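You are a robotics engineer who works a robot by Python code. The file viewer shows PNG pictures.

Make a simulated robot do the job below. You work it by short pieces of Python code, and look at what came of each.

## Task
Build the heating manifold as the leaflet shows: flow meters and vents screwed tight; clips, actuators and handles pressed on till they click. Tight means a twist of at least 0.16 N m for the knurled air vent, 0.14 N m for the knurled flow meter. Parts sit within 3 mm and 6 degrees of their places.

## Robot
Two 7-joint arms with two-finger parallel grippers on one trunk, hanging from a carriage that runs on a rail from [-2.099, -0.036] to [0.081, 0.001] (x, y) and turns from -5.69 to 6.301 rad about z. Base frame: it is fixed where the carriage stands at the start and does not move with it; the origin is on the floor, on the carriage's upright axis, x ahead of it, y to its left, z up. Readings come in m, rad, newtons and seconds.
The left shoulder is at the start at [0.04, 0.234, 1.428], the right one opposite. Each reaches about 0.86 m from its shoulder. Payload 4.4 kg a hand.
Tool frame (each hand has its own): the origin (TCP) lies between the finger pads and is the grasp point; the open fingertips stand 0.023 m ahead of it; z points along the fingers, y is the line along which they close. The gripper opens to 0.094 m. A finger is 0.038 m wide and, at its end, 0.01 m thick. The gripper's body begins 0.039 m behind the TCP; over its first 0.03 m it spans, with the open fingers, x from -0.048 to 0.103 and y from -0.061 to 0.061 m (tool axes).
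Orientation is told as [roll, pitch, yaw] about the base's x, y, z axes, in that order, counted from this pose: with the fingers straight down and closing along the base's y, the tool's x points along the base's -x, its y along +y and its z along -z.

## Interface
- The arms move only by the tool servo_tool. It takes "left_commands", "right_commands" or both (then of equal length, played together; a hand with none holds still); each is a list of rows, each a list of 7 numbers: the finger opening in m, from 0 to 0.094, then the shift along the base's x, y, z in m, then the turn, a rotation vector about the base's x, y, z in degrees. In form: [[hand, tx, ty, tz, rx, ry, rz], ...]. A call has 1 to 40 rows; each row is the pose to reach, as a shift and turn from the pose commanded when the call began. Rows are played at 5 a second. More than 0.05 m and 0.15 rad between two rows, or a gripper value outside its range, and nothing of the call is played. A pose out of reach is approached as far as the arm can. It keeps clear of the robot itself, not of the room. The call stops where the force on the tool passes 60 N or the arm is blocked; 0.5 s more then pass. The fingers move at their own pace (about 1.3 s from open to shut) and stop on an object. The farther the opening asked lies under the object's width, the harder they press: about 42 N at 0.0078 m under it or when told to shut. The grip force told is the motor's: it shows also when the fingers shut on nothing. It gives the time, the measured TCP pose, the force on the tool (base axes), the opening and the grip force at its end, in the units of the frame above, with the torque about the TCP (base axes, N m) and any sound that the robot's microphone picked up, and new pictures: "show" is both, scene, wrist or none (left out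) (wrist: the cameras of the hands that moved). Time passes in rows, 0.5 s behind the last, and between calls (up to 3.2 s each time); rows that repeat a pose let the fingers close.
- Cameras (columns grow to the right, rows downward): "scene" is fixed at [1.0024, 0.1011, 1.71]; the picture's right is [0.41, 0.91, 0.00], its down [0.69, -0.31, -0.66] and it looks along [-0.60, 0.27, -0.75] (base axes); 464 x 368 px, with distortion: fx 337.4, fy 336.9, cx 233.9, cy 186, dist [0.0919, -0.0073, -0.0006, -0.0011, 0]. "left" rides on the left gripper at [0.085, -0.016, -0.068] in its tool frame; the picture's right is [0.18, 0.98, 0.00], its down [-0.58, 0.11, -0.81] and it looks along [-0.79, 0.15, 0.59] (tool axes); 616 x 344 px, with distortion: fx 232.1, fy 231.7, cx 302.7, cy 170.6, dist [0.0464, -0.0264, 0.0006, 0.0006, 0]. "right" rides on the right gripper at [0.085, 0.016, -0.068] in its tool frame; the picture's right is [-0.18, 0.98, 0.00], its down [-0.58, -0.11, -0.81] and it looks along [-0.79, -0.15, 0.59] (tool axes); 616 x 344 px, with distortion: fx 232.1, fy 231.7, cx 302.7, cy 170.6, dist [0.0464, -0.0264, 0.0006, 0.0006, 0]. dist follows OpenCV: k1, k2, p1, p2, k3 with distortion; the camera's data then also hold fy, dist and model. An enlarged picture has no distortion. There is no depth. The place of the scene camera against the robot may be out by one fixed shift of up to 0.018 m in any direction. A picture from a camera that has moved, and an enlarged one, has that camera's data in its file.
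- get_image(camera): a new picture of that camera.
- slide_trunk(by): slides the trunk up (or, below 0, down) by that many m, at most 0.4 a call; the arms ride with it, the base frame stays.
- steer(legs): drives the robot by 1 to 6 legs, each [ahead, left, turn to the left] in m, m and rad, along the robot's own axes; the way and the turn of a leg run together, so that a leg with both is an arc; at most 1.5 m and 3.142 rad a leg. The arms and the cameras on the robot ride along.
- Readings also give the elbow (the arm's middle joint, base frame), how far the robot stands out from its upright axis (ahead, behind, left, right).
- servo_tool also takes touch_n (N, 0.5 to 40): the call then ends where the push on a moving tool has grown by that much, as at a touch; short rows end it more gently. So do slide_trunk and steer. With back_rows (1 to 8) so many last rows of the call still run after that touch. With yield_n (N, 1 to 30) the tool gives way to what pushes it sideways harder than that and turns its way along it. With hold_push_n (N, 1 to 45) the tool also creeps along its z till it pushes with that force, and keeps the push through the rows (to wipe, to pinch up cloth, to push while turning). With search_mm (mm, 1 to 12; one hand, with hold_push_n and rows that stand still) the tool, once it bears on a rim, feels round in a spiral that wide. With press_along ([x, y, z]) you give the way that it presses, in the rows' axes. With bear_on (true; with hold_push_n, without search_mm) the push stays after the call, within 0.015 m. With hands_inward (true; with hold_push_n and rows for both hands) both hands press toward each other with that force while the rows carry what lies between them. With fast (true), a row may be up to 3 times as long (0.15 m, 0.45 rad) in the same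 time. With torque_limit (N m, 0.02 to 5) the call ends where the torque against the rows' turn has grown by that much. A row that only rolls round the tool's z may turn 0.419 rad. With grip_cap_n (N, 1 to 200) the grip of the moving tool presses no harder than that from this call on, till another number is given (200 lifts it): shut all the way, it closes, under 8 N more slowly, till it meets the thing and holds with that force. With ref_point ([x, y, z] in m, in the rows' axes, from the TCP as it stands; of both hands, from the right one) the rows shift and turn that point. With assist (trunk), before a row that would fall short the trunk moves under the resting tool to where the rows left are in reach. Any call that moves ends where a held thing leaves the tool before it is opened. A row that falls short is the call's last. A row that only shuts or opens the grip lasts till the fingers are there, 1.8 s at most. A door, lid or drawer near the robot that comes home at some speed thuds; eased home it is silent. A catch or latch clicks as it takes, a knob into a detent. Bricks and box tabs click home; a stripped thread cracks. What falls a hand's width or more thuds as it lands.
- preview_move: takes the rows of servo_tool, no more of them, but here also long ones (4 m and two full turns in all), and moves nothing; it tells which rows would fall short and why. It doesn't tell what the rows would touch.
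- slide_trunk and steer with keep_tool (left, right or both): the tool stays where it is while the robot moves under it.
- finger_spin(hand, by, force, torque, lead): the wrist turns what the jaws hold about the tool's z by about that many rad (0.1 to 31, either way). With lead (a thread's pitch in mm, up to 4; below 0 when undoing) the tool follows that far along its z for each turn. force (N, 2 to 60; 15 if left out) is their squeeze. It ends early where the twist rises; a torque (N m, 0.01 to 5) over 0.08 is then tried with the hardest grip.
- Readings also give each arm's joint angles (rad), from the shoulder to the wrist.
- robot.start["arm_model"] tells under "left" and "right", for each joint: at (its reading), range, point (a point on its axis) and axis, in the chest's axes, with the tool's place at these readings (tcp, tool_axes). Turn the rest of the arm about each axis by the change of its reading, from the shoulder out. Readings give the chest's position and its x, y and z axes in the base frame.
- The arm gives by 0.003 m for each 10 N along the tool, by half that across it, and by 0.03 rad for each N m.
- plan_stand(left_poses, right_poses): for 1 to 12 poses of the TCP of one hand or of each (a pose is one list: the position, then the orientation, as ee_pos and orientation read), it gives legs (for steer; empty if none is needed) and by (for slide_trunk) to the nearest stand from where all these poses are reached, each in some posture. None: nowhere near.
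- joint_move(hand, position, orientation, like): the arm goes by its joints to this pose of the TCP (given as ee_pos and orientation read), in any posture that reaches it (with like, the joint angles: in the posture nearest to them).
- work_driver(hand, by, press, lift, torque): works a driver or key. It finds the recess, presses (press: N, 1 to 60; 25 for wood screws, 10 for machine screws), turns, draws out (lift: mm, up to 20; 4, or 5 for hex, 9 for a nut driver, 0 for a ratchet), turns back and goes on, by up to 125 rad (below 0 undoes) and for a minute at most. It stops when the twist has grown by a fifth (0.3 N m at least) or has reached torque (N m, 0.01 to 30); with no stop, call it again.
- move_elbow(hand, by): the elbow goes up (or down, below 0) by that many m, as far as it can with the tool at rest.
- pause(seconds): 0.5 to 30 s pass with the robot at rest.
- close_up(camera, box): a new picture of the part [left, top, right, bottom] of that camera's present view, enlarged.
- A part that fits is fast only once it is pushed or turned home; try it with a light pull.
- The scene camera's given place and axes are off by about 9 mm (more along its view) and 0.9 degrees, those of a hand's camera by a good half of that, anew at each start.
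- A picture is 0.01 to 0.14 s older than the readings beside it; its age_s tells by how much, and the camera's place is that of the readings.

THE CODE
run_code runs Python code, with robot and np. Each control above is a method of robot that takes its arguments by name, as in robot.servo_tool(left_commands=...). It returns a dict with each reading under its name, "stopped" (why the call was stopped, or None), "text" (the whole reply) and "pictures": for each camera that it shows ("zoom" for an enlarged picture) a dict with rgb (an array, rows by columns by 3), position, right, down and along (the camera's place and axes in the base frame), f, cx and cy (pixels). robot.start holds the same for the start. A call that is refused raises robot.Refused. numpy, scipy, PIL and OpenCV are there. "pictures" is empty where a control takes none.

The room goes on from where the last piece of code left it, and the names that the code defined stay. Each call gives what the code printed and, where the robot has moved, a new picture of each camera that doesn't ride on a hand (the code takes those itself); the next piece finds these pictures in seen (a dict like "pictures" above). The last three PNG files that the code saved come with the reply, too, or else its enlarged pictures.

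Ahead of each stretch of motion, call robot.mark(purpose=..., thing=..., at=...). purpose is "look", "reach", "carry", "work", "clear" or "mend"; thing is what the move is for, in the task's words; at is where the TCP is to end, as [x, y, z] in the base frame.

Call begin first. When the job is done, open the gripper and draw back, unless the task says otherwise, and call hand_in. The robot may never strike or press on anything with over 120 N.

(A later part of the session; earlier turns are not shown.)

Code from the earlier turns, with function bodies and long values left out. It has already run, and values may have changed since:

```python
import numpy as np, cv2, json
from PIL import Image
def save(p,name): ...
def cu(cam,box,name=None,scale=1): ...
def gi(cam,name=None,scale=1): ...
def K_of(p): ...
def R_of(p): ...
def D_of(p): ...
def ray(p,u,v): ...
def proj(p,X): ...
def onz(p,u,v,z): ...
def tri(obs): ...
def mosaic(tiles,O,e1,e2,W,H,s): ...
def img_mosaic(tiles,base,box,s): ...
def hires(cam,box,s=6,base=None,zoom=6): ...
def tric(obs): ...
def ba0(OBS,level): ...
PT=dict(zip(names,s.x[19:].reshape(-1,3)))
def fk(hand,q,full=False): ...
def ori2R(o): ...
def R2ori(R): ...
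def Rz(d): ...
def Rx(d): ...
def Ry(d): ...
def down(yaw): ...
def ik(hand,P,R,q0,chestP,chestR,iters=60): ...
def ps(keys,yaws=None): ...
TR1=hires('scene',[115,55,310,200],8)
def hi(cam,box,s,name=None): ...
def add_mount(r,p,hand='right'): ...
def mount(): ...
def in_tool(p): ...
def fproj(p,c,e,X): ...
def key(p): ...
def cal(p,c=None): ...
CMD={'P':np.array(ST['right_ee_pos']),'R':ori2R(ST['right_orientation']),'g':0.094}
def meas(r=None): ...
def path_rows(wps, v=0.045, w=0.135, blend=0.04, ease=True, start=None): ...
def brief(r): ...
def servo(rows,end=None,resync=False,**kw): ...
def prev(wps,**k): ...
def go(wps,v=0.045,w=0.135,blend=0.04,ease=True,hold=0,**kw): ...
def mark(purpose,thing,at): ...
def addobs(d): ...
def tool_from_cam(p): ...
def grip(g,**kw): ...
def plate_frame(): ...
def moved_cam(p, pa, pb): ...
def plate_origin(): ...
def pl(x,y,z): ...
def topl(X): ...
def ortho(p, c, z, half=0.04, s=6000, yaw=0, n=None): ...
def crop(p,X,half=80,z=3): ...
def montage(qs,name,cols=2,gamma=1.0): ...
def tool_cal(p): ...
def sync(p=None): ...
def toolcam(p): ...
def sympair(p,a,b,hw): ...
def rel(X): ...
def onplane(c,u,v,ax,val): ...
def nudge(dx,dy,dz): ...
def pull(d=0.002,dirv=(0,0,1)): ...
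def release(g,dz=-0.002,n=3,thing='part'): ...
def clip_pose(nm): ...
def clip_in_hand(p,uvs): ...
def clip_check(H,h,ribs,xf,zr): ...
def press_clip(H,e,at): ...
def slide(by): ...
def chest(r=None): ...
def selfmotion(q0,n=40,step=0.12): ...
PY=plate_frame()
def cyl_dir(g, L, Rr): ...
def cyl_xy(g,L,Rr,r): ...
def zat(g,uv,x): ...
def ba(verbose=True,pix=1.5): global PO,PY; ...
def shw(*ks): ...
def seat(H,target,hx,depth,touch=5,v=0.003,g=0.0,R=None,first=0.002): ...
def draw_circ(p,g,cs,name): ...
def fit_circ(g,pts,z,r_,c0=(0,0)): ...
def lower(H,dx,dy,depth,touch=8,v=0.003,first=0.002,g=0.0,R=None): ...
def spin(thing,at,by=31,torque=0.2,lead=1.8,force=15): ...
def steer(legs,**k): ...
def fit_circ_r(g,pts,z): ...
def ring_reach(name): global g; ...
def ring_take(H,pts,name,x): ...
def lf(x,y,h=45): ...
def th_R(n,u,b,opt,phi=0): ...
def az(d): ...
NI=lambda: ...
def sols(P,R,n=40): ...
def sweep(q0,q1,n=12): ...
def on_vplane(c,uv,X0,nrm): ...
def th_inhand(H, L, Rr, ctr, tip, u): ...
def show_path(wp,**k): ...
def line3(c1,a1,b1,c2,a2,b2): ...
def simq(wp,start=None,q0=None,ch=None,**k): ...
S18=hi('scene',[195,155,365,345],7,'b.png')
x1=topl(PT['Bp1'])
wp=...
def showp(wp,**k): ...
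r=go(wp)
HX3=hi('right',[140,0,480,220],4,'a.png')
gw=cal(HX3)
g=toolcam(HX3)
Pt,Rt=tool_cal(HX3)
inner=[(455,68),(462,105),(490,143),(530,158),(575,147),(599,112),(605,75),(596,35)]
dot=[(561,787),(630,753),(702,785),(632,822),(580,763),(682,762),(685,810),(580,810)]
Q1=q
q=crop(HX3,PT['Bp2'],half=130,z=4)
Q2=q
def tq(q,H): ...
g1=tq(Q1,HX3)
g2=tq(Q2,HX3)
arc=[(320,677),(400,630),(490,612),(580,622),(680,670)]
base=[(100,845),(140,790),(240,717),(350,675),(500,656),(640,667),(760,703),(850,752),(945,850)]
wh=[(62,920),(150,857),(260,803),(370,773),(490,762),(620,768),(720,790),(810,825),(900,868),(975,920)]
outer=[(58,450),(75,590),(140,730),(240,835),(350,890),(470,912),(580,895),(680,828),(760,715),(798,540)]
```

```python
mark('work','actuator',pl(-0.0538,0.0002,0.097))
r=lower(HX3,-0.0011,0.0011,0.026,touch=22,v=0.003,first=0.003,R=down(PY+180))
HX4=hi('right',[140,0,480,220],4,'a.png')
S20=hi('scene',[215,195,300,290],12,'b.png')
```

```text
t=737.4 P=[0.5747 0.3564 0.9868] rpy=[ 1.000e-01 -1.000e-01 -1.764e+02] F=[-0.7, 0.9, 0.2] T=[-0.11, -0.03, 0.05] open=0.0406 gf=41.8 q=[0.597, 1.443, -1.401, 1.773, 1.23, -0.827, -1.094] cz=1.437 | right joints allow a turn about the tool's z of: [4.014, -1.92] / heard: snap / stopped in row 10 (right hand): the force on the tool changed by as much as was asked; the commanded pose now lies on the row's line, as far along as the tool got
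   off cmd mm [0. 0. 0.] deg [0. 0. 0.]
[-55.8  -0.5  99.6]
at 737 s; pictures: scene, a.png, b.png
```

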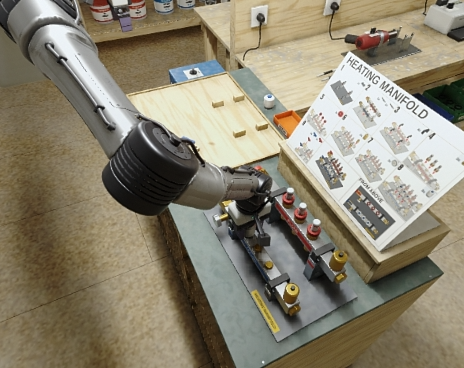

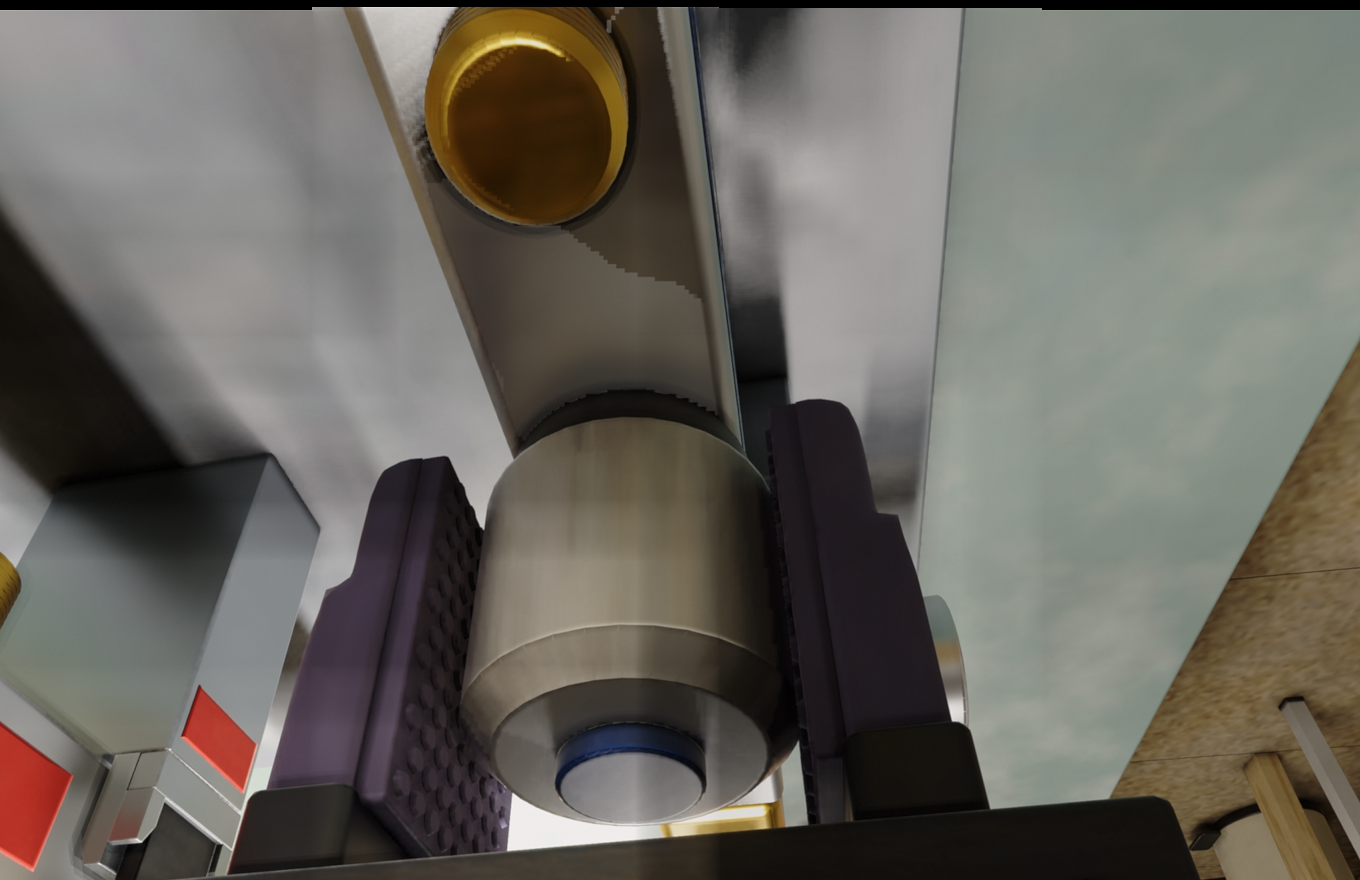

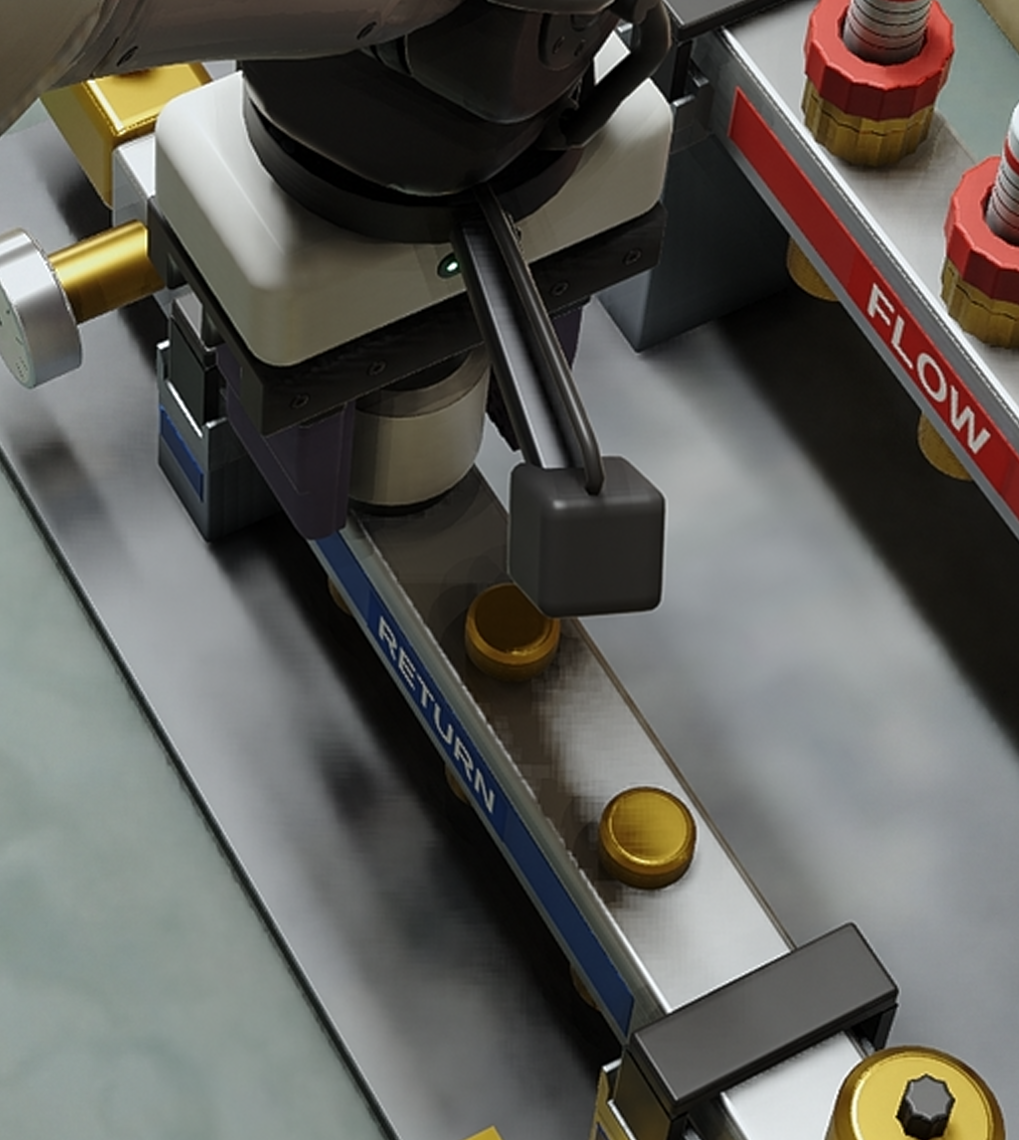

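```python
sync(HX4)
r=pull(0.002)
```

```text
t=738.2 P=[0.5752 0.3563 0.9868] rpy=[ 1.000e-01  1.000e-01 -1.767e+02] F=[-2.6, -0.1, -4.4] T=[-0.01, -0.01, 0.12] open=0.0406 gf=41.8 q=[0.597, 1.443, -1.4, 1.772, 1.232, -0.826, -1.093] cz=1.4372 | right joints allow a turn about the tool's z of: [4.014, -1.92]
   off cmd mm [ 0.4 -0.7 -2. ] deg [-0.06 -0.1  -0.33]
at 738 s; pictures: scene
```

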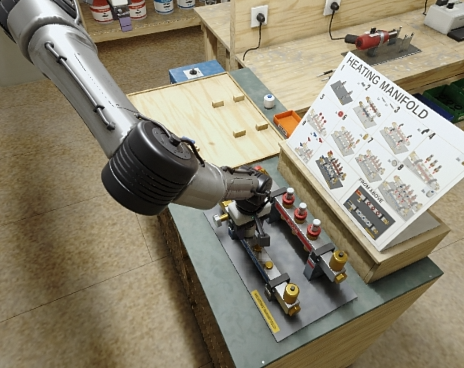

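```python
TR2=hi('scene',[145,120,235,205],13,'a.png')
gw=cal(TR2)
for k in ['act2','W1','v1','bolt2']: print(k,proj(gw,PT[k]).round(0))
Image.fromarray(ortho(TR1,[0.17,0.28],0.889,half=0.12,s=4000)[0]).save('b.png')
```

```text
act2 [[275. 402.]]
W1 [[666. 355.]]
v1 [[919. 664.]]
bolt2 [[494. 956.]]
at 738 s; pictures: a.png, b.png
```

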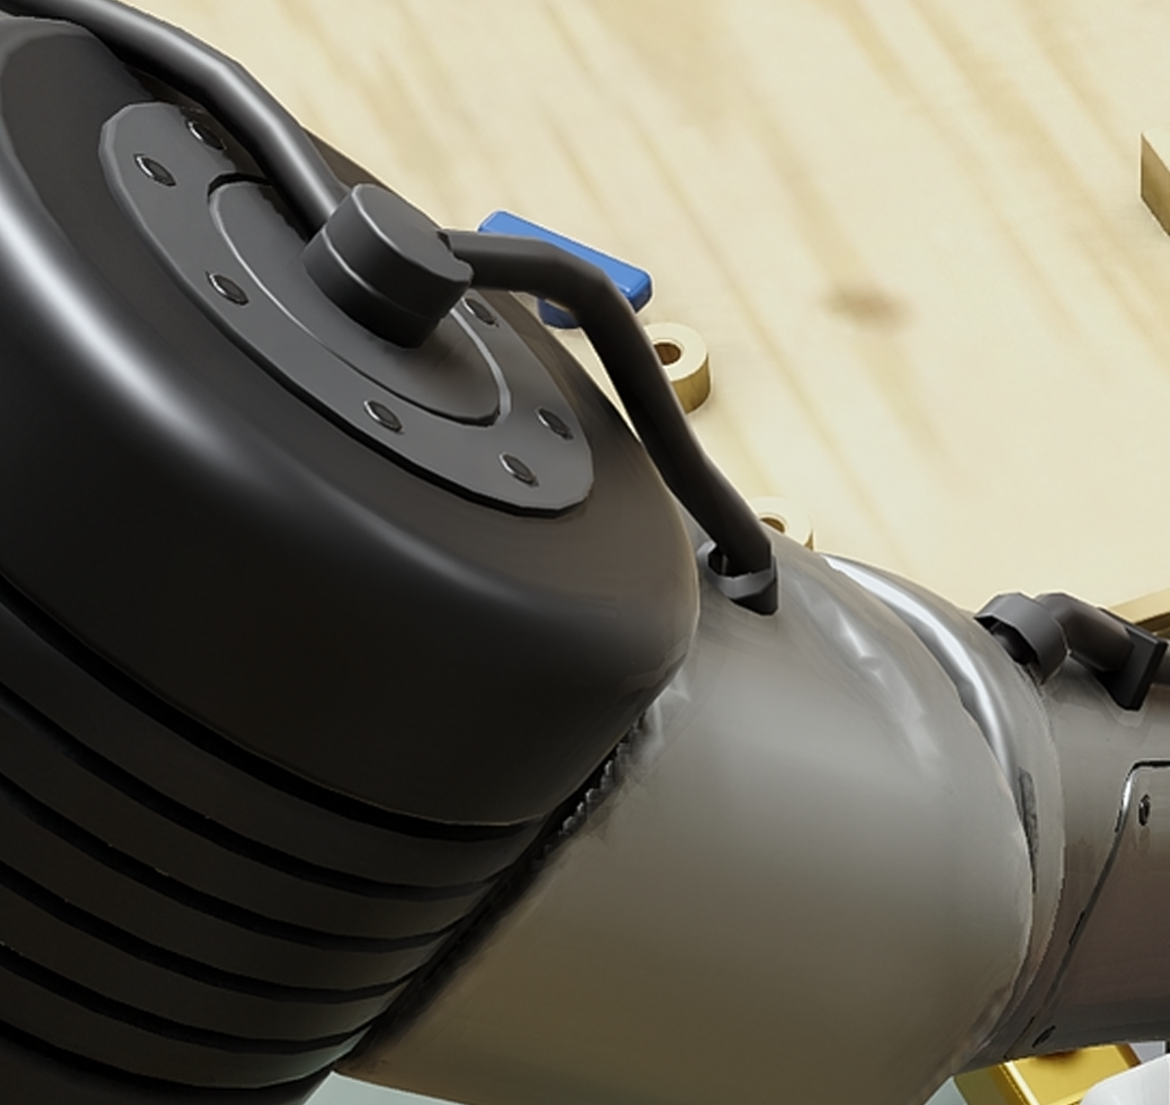

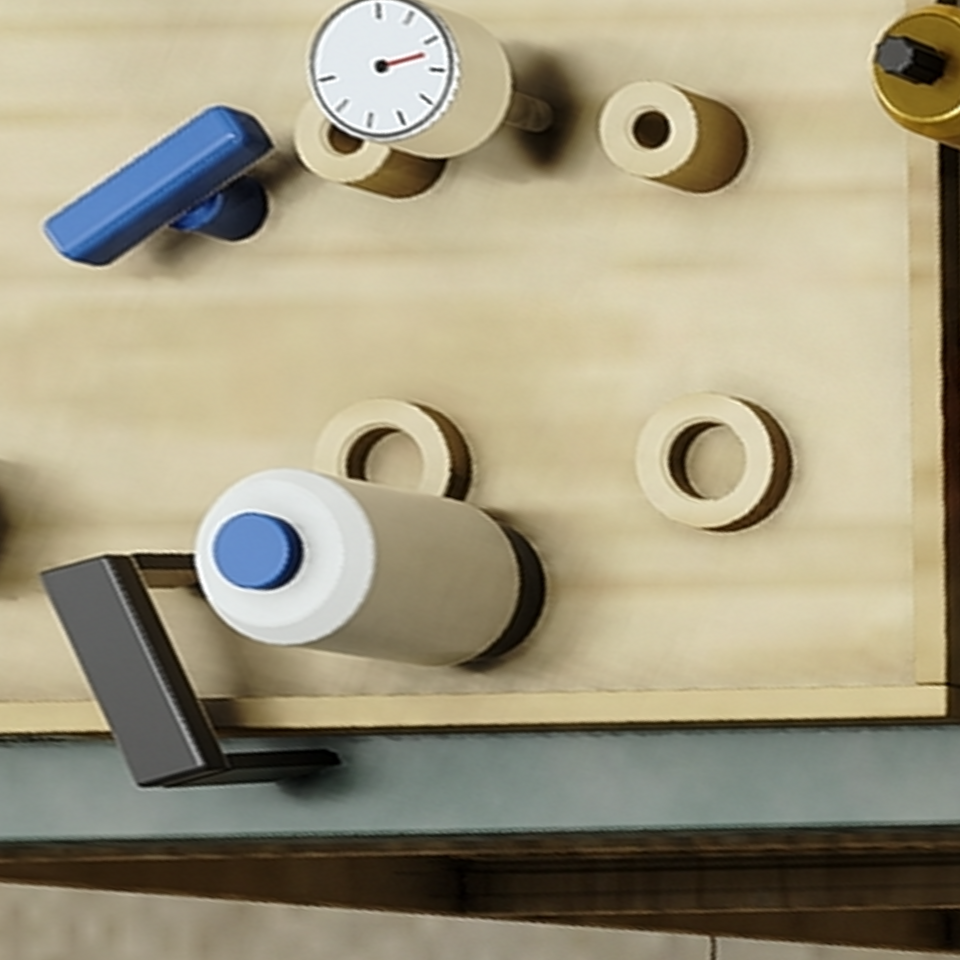

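```python
mark('clear','actuator',CMD['P']+[0,0,0.05])
r=servo([[0.066,0,0,-0.002,0,0,0]]*2)
A=PT['act2']; P0=CMD['P']; Rf=down(PY+180)
wp=[(P0+[0,0,0.06],None,0.066),([A[0]+0.05,A[1]+0.012,1.02],Rf,0.066),([A[0],A[1],0.98],Rf,0.066),([A[0],A[1],0.925],Rf,0.066)]
pr=prev(wp); showp(wp)
```

```text
t=739.1 P=[0.5762 0.3576 0.9853] rpy=[ 1.000e-01  1.000e-01 -1.767e+02] F=[-0.3, -0.3, 0.3] T=[0.01, 0.01, -0.03] open=0.0661 gf=0.2 q=[0.597, 1.44, -1.4, 1.765, 1.234, -0.826, -1.094] cz=1.4373 | right joints allow a turn about the tool's z of: [4.014, -1.92]
   off cmd mm [ 1.4  0.6 -1.5] deg [-0.06 -0.1  -0.33]
14 every row is in reach
[0.575 0.357 1.002] [-56.   0. 115.]
[0.571 0.356 1.032] [-59.  -1. 145.]
[0.533 0.346 1.044] [-98.  -8. 156.]
[0.49  0.335 1.04 ] [-141.  -17.  153.]
[0.448 0.324 1.037] [-184.  -25.  150.]
[0.406 0.313 1.034] [-227.  -33.  147.]
[0.364 0.302 1.031] [-270.  -42.  144.]
[0.322 0.292 1.028] [-312.  -50.  141.]
[0.279 0.281 1.025] [-355.  -59.  137.]
[0.237 0.27  1.02 ] [-398.  -67.  133.]
[0.198 0.26  1.004] [-437.  -74.  116.]
[0.172 0.254 0.971] [-464.  -79.   83.]
[0.169 0.253 0.94 ] [-467.  -80.   53.]
[0.169 0.253 0.925] [-467.  -80.   38.]
at 739 s; pictures: scene
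```

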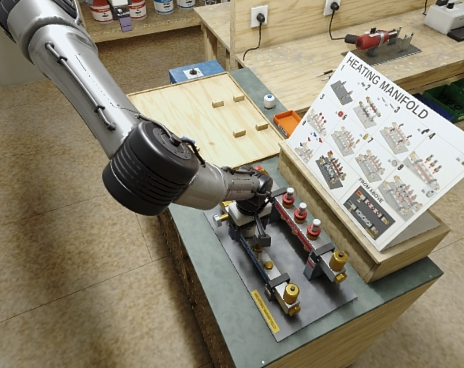

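```python
mark('reach','actuator',[A[0],A[1],0.925])
r=go(wp)
HY=hi('right',[160,20,460,240],4,'a.png'); add_mount(r,HY)
S21=hi('scene',[195,155,365,345],7,'b.png')
```

```text
t=742.4 P=[0.1706 0.2533 0.9246] rpy=[   0.     0.2 -176.7] F=[-0.1, -0.1, 0.0] T=[0.0, 0.01, 0.02] open=0.0661 gf=0.0 q=[0.482, 0.63, -1.525, 2.03, 0.513, -1.443, -0.086] cz=1.4392 | right joints allow a turn about the tool's z of: [4.363, -3.665]
   off cmd mm [ 1.8  0.4 -0.4] deg [ 0.01 -0.17 -0.12]
at 742 s; pictures: scene, a.png, b.png
```

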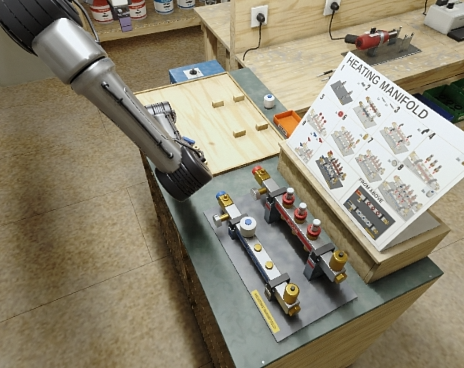

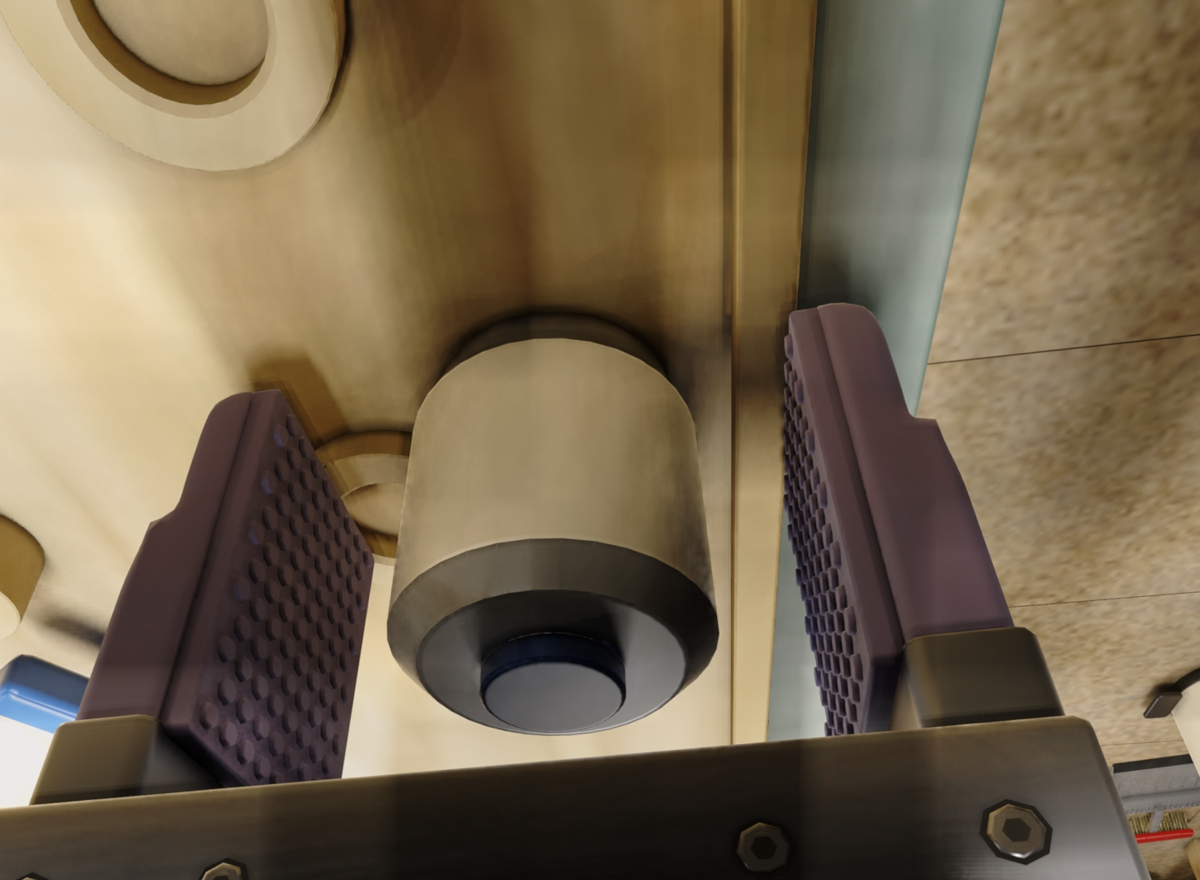

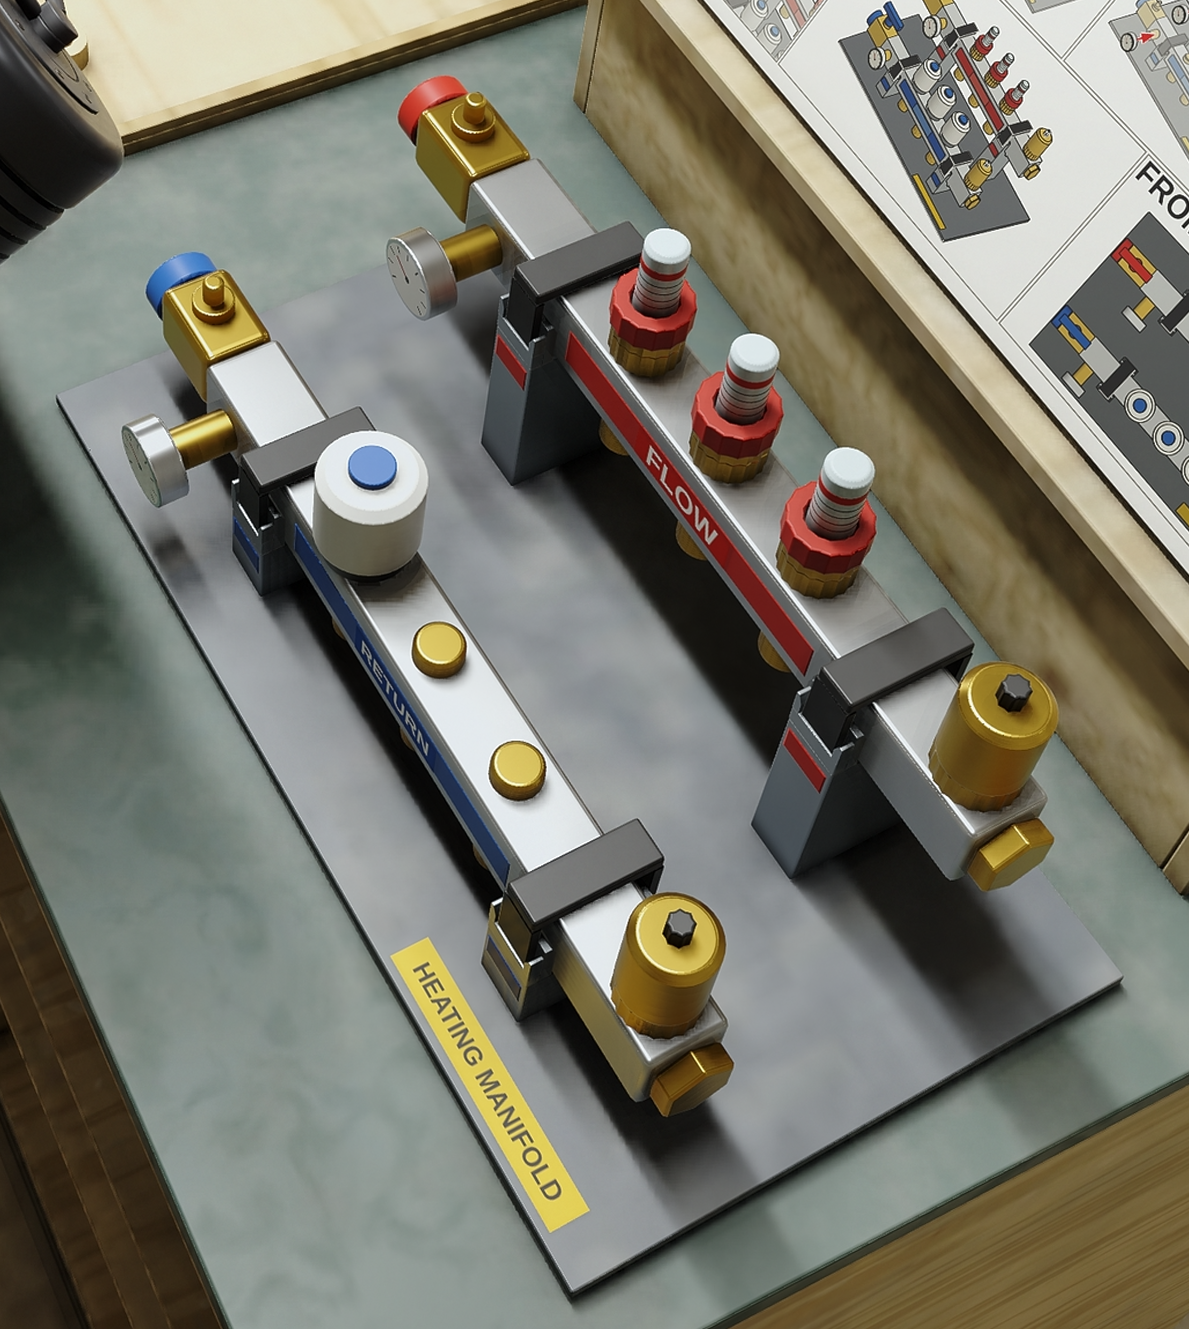

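```python
g=toolcam(HY)
print(cyl_xy(g,[(392,600),(412,440)],[(714,600),(696,440)],0.02095))
dot=[(485,695),(552,662),(624,695),(553,731),(505,672),(603,671),(605,720),(503,720)]
for z in (-0.015,-0.016,-0.017): print(z,fit_circ_r(g,dot,z))
print(tool_cal(HY)[0])
gs=cal(S21); g0=cal(S18)
print((topl(onz(gs,439,646,0.9613))*1000).round(1),(topl(onz(g0,441,645,0.9613))*1000).round(1),(topl(onz(gs,517,766,0.9613))*1000).round(1))
```

```text
(array([-0.00340156, -0.00045921]), array([23.41, 23.52]), array([-0.88, -0.99]))
-0.015 [-4.67 -0.52  8.57]
-0.016 [-2.99 -0.19  8.43]
-0.017 [-1.31  0.14  8.28]
[0.1712614  0.25355388 0.92314047]
[ 1.5 -1.1 74.1] [ 1.5 -0.2 74.1] [56.  -1.1 74.1]
at 742 s; pictures: none, as the robot has not moved
```

```python
Pg,Rg=sync(HY)
d=Rg@[-0.0032,-0.0004,0]+[0,0,0.0008]
mark('reach','actuator',Pg+d)
r=servo([[0.05,*d,0,0,0],[0.0,*d,0,0,0]]+[[0.0,*d,0,0,0]]*3)
HY2=hi('right',[160,20,460,240],4,'a.png'); add_mount(r,HY2)
P0=CMD['P']; Rp=down(PY+180)
x2=topl(PT['Bp2'])+[0,-0.0008,0]
wp=[(P0+[0,0,0.05],None,0),([0.25,0.275,1.04],Rp,0),(pl(-0.10,-0.005,0.175),Rp,0),(pl(x2[0],x2[1],0.175),Rp,0),(pl(x2[0],x2[1],0.1165),Rp,0)]
pr=prev(wp,blend=0.025); showp(wp,blend=0.025)
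```

```text
t=744.0 P=[0.1677 0.2515 0.9243] rpy=[-1.00e-01  1.00e-01 -1.77e+02] F=[-0.5, 0.2, 0.6] T=[-0.01, 0.02, 0.0] open=0.0409 gf=42.1 q=[0.482, 0.621, -1.522, 2.028, 0.511, -1.449, -0.08] cz=1.4392 | right_mean force: [-0.05, 0.02, 0.06] / right joints allow a turn about the tool's z of: [4.363, -3.665]
   off cmd mm [-0.  -2.1 -0.4] deg [ 0.06  0.03 -0.39]
16 every row is in reach
[0.168 0.254 0.939] [-468.  -79.   52.]
[0.171 0.254 0.968] [-465.  -78.   81.]
[0.198 0.262 0.999] [-437.  -73.  112.]
[0.231 0.27  1.025] [-405.  -66.  137.]
[0.267 0.28  1.041] [-367.  -59.  154.]
[0.308 0.29  1.045] [-326.  -51.  157.]
[0.349 0.301 1.048] [-285.  -42.  161.]
[0.389 0.312 1.051] [-244.  -34.  164.]
[0.43  0.323 1.054] [-202.  -26.  167.]
[0.47  0.333 1.057] [-161.  -17.  170.]
[0.511 0.344 1.061] [-120.   -9.  173.]
[0.552 0.352 1.062] [-78.  -4. 175.]
[0.594 0.356 1.062] [-36.  -2. 175.]
[0.63  0.36  1.048] [ -1.  -1. 161.]
[0.631 0.36  1.018] [  1.  -1. 131.]
[0.631 0.36  1.004] [  1.  -1. 117.]
at 744 s; pictures: scene, a.png
```

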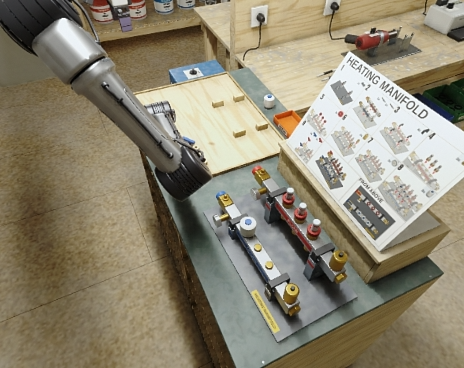

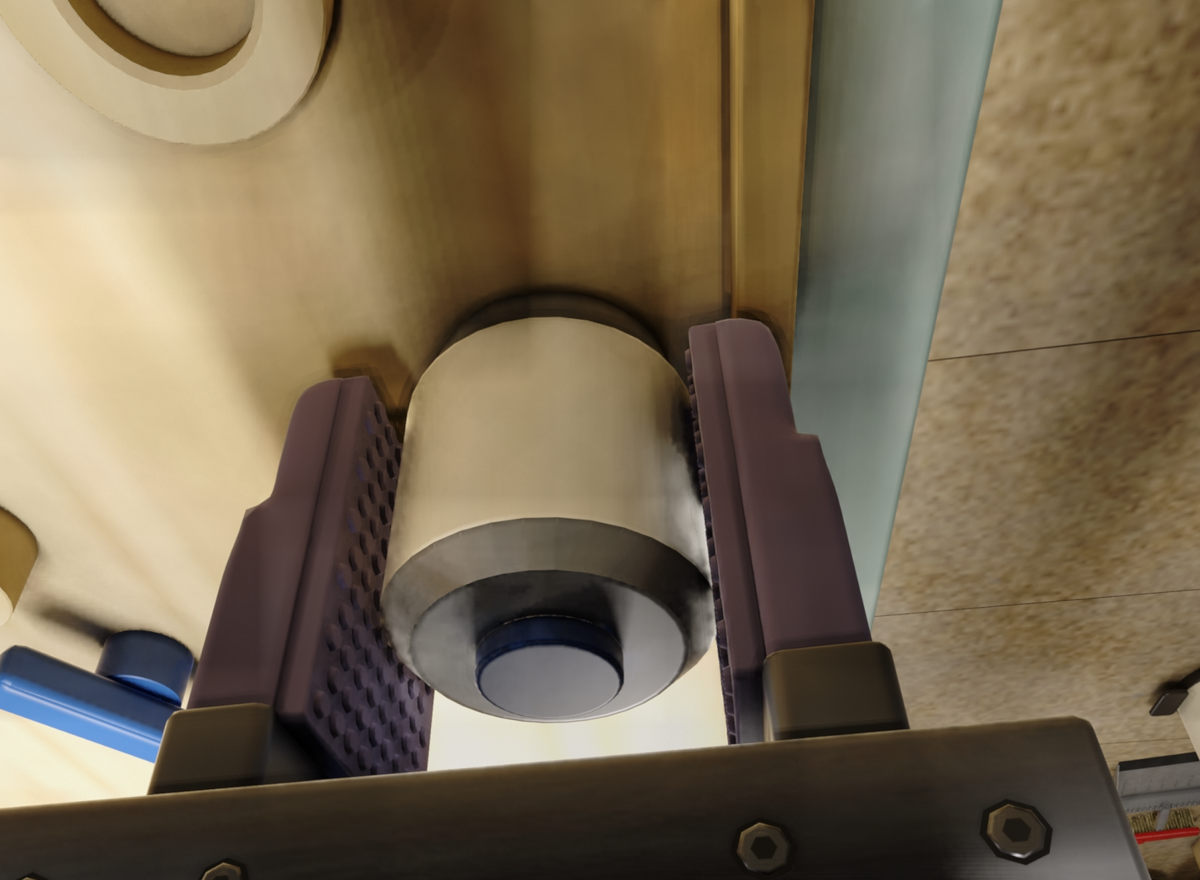

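```python
mark('carry','actuator',pl(x2[0],x2[1],0.101))
r=go(wp,blend=0.025)
HY3=hi('right',[140,0,480,220],4,'a.png'); add_mount(r,HY3)
Q1=crop(HY3,PT['Bp2']+[0.012,0,-0.009],half=130,z=4); Image.fromarray(np.clip(Q1['rgb'].astype(float)*2,0,255).astype(np.uint8)).save('b.png')
Q2=crop(HY3,PT['Bp3'],half=130,z=4); Image.fromarray(np.clip(Q2['rgb'].astype(float)*1.5,0,255).astype(np.uint8)).save('c.png')
```

```text
t=747.7 P=[0.6337 0.3605 1.0028] rpy=[-1.00e-01  2.00e-01 -1.77e+02] F=[-0.5, -0.8, -0.8] T=[-0.01, 0.02, 0.03] open=0.0409 gf=41.9 q=[0.539, 1.497, -1.321, 1.665, 1.388, -0.805, -1.306] cz=1.4391 | right joints allow a turn about the tool's z of: [4.189, -1.571]
   off cmd mm [ 2.3  0.8 -0.9] deg [ 0.07 -0.23 -0.46]
at 748 s; pictures: scene, a.png, b.png, c.png
```

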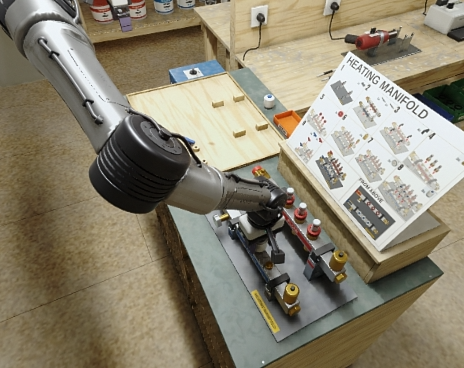

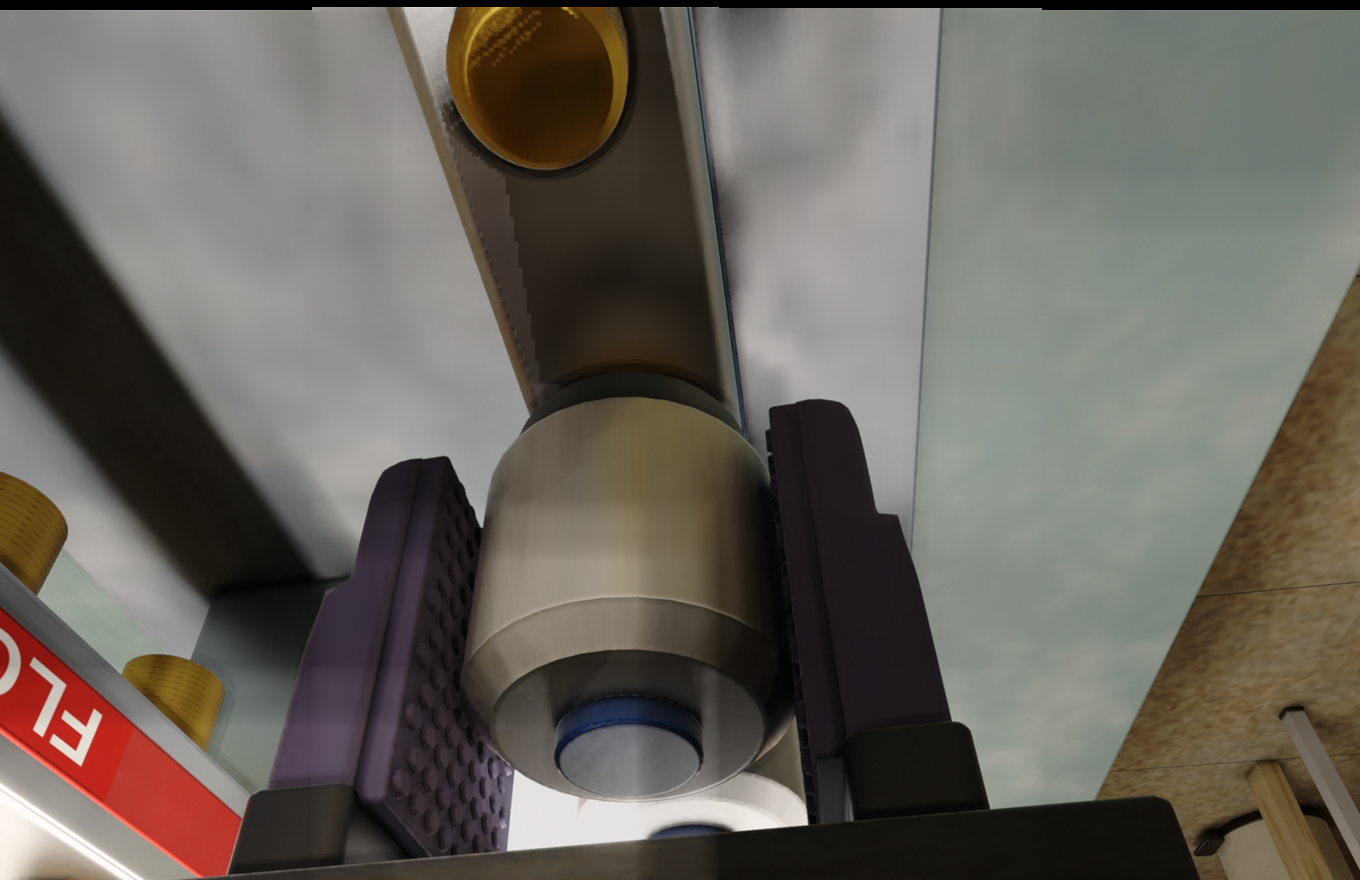

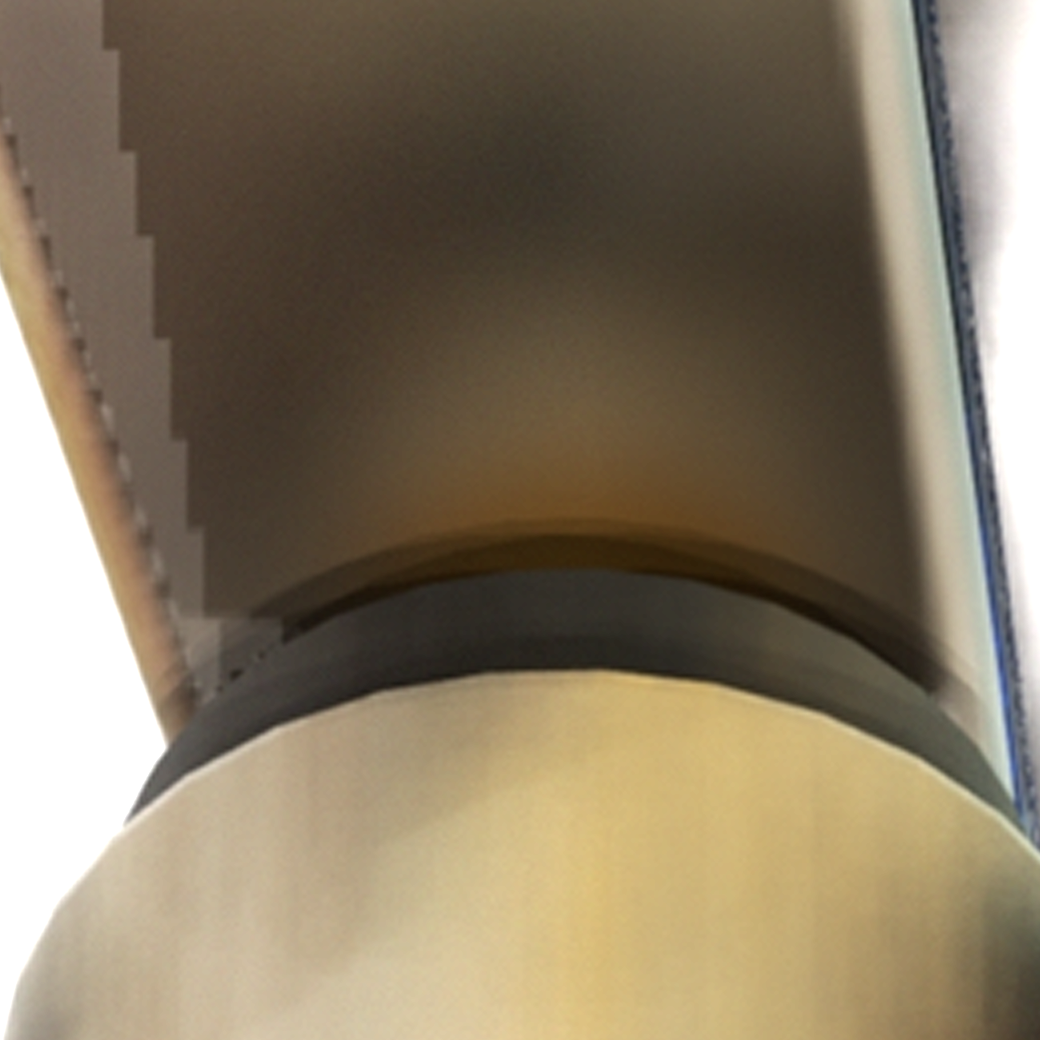

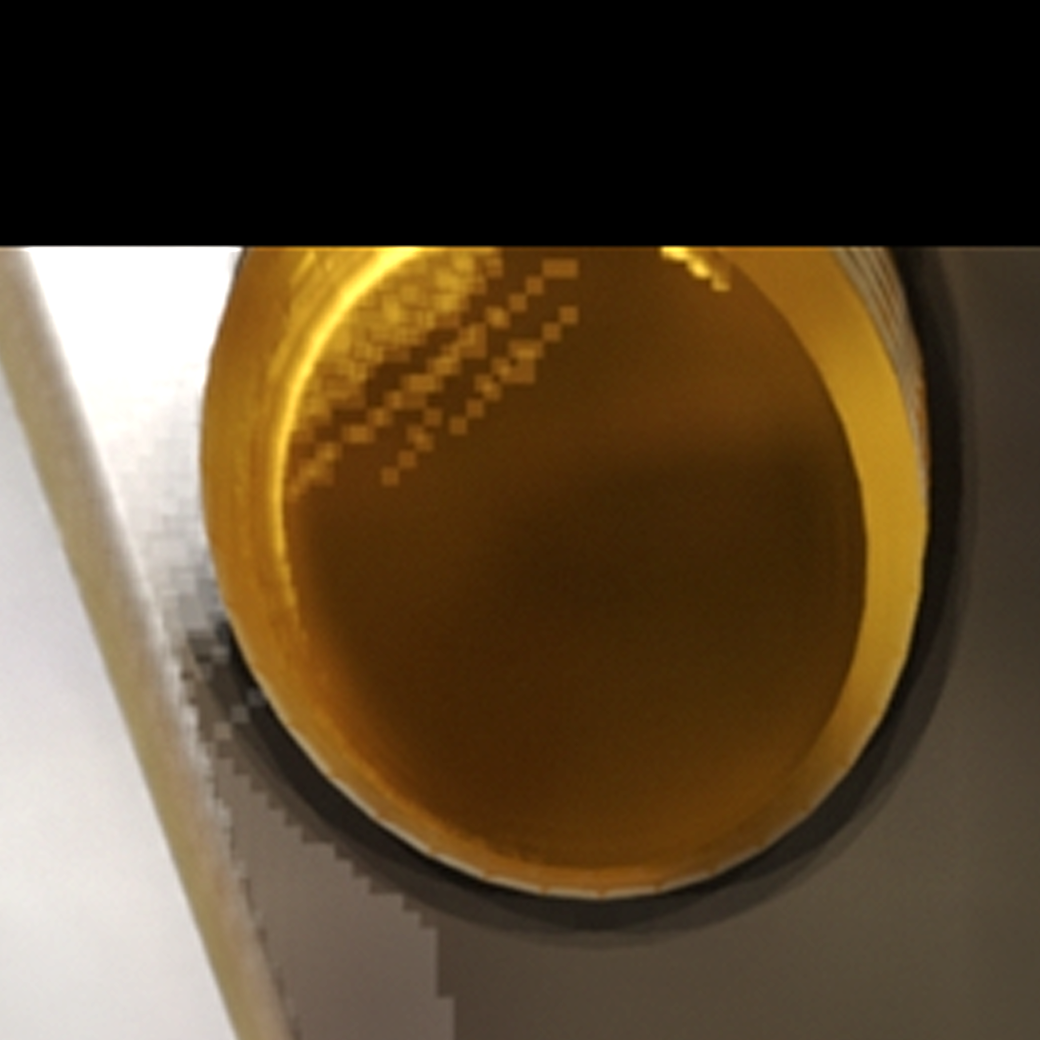

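```python
g1=tq(Q1,HY3); g2=tq(Q2,HY3)
outer=[(201,450),(220,590),(275,710),(340,790),(450,865),(600,898),(720,875),(810,815),(885,710),(926,530)]
for z in (0.041,0.042,0.043,0.044,0.045): print(z,fit_circ_r(g2,outer,z))
wh=[(125,823),(190,775),(270,728),(380,690),(490,673),(600,670),(720,685),(825,715),(920,760),(1020,830)]
for z in (0.025,0.026,0.027,0.028): print(z,fit_circ_r(g1,wh,z))
print((topl(tool_cal(HY3)[0])*1000).round(1),(topl(meas()[0])*1000).round(1),np.degrees(R2ori(tool_cal(HY3)[1])))
g=toolcam(HY3)
# bar edges -> yaw of the bar in the tool frame
for pts in ([(388,10),(529,408)],[(688,10),(741,430)]):
    X=[onz(g,*uv,0.052) for uv in pts]; print((np.array(X)*1000).round(1), np.degrees(np.arctan2(*(X[0]-X[1])[1::-1])))
g=toolcam(HX3)
for pts in ([(377,10),(527,433)],[(682,10),(735,438)]):
    X=[onz(g,*uv,0.0505) for uv in pts]; print((np.array(X)*1000).round(1), np.degrees(np.arctan2(*(X[0]-X[1])[1::-1])))
```

```text
0.041 [53.33 -0.46  9.92]
0.042 [52.97 -0.63 10.01]
0.043 [52.62 -0.79 10.1 ]
0.044 [52.27 -0.96 10.18]
0.045 [51.91 -1.13 10.27]
0.025 [1.620e+00 2.000e-02 2.062e+01]
0.026 [ 0.68 -0.17 20.83]
0.027 [-0.25 -0.37 21.04]
0.028 [-1.19 -0.56 21.25]
[  2.2  -1.  115.2] [  3.3   0.  115.6] [-1.32870380e-01  1.65440248e-01 -1.76899309e+02]
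[[ 59.2 -17.3  52. ]
 [  2.9 -16.9  52. ]] -0.4177004615343439
[[53.  16.6 52. ]
 [-7.8 16.7 52. ]] -0.03818557887756297
[[ 59.8 -18.1  50.5]
 [ -0.7 -18.2  50.5]] 0.08996729793135533
[[53.6 16.  50.5]
 [-8.  15.6 50.5]] 0.40574471713792803
at 748 s; pictures: none, as the robot has not moved
```

```python
g=toolcam(HX4)
for z in (0.026,0.027,0.028): print(z,fit_circ_r(g,[(425,105),(437,165),(470,205),(537,226),(590,208),(618,165),(627,115)],z))
mark('work','actuator',pl(x2[0],x2[1],0.101))
r=lower(HY3,-0.0026,0.0004,0.025,touch=22,v=0.003,first=0.0025,R=down(PY+180))
HY4=hi('right',[140,0,480,220],4,'a.png')
```

```text
0.026 [54.41 -0.36 10.03]
0.027 [54.01 -0.55 10.13]
0.028 [53.61 -0.74 10.23]
t=750.4 P=[0.6292 0.3591 0.9899] rpy=[-1.000e-01  1.000e-01 -1.765e+02] F=[0.0, 0.6, -0.7] T=[0.01, -0.01, 0.0] open=0.0409 gf=41.9 q=[0.525, 1.473, -1.323, 1.644, 1.375, -0.789, -1.306] cz=1.4389 | right joints allow a turn about the tool's z of: [4.189, -1.571] / heard: snap / stopped in row 11 (right hand): the force on the tool changed by as much as was asked; the commanded pose now lies on the row's line, as far along as the tool got
   off cmd mm [0. 0. 0.] deg [0. 0. 0.]
[ -1.3  -1.1 102.7]
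at 750 s; pictures: scene, a.png
```

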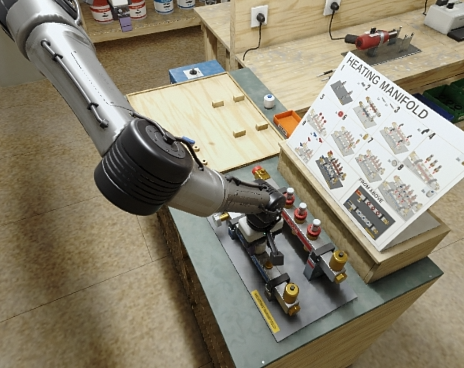

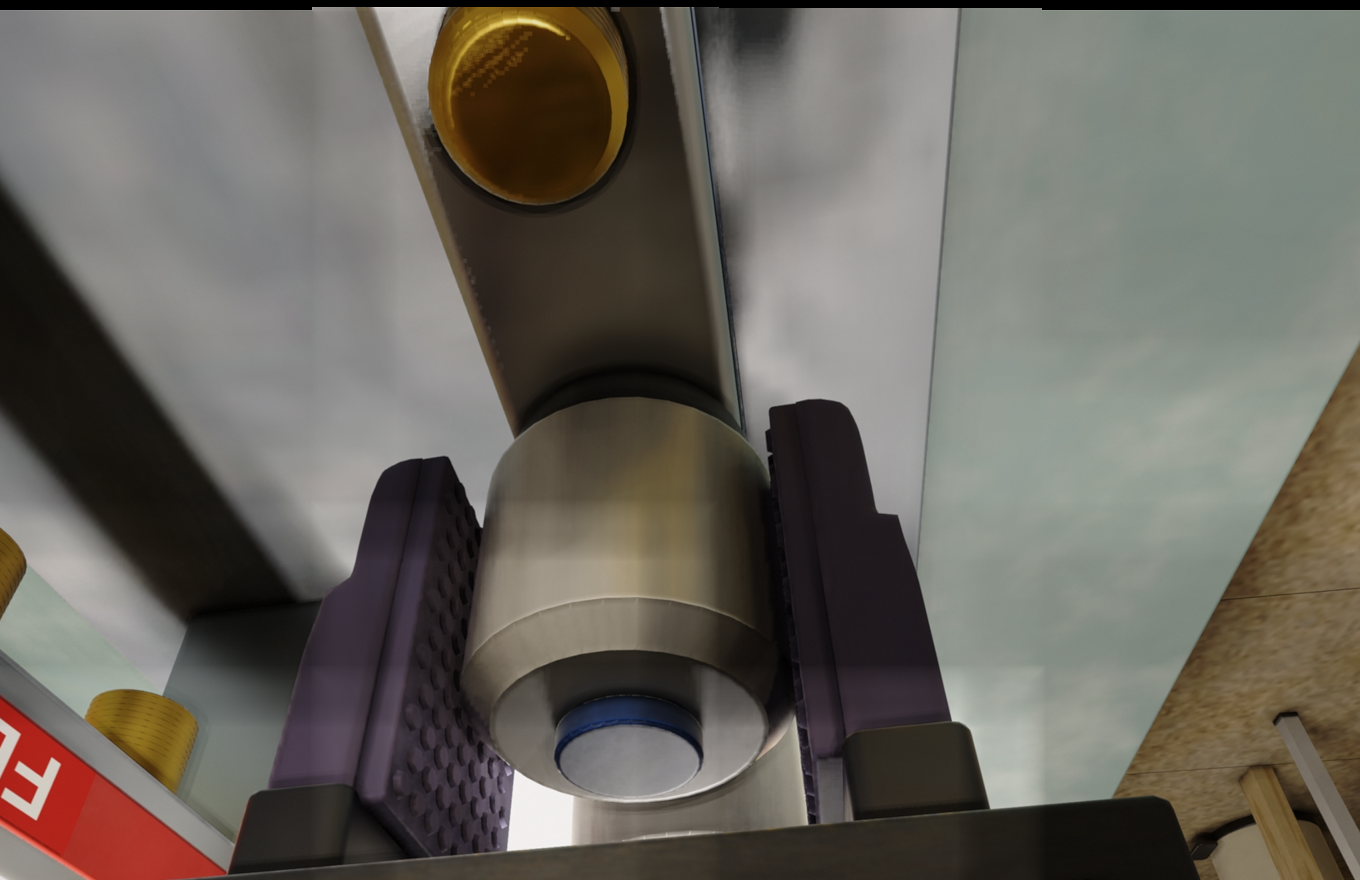

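```python
sync(HY4)
r=pull(0.0022)
TR3=hi('scene',[240,75,310,145],14,'a.png')
im,fn=ortho(TR3,[0.05,0.72],0.8785,half=0.12,s=4000); Image.fromarray(im).save('b.png')
print(proj(cal(TR3),PT['act3']))
```

```text
t=751.0 P=[0.6291 0.3591 0.9899] rpy=[-1.000e-01  1.000e-01 -1.765e+02] F=[2.9, 0.0, -2.7] T=[0.05, 0.02, 0.04] open=0.0409 gf=41.8 q=[0.525, 1.471, -1.323, 1.644, 1.374, -0.789, -1.304] cz=1.439 | right joints allow a turn about the tool's z of: [4.189, -1.571]
   off cmd mm [-0.1 -0.4 -2.2] deg [-0.01 -0.02  0.01]
[[409.40767477 306.29013486]]
at 751 s; pictures: scene, a.png, b.png
```

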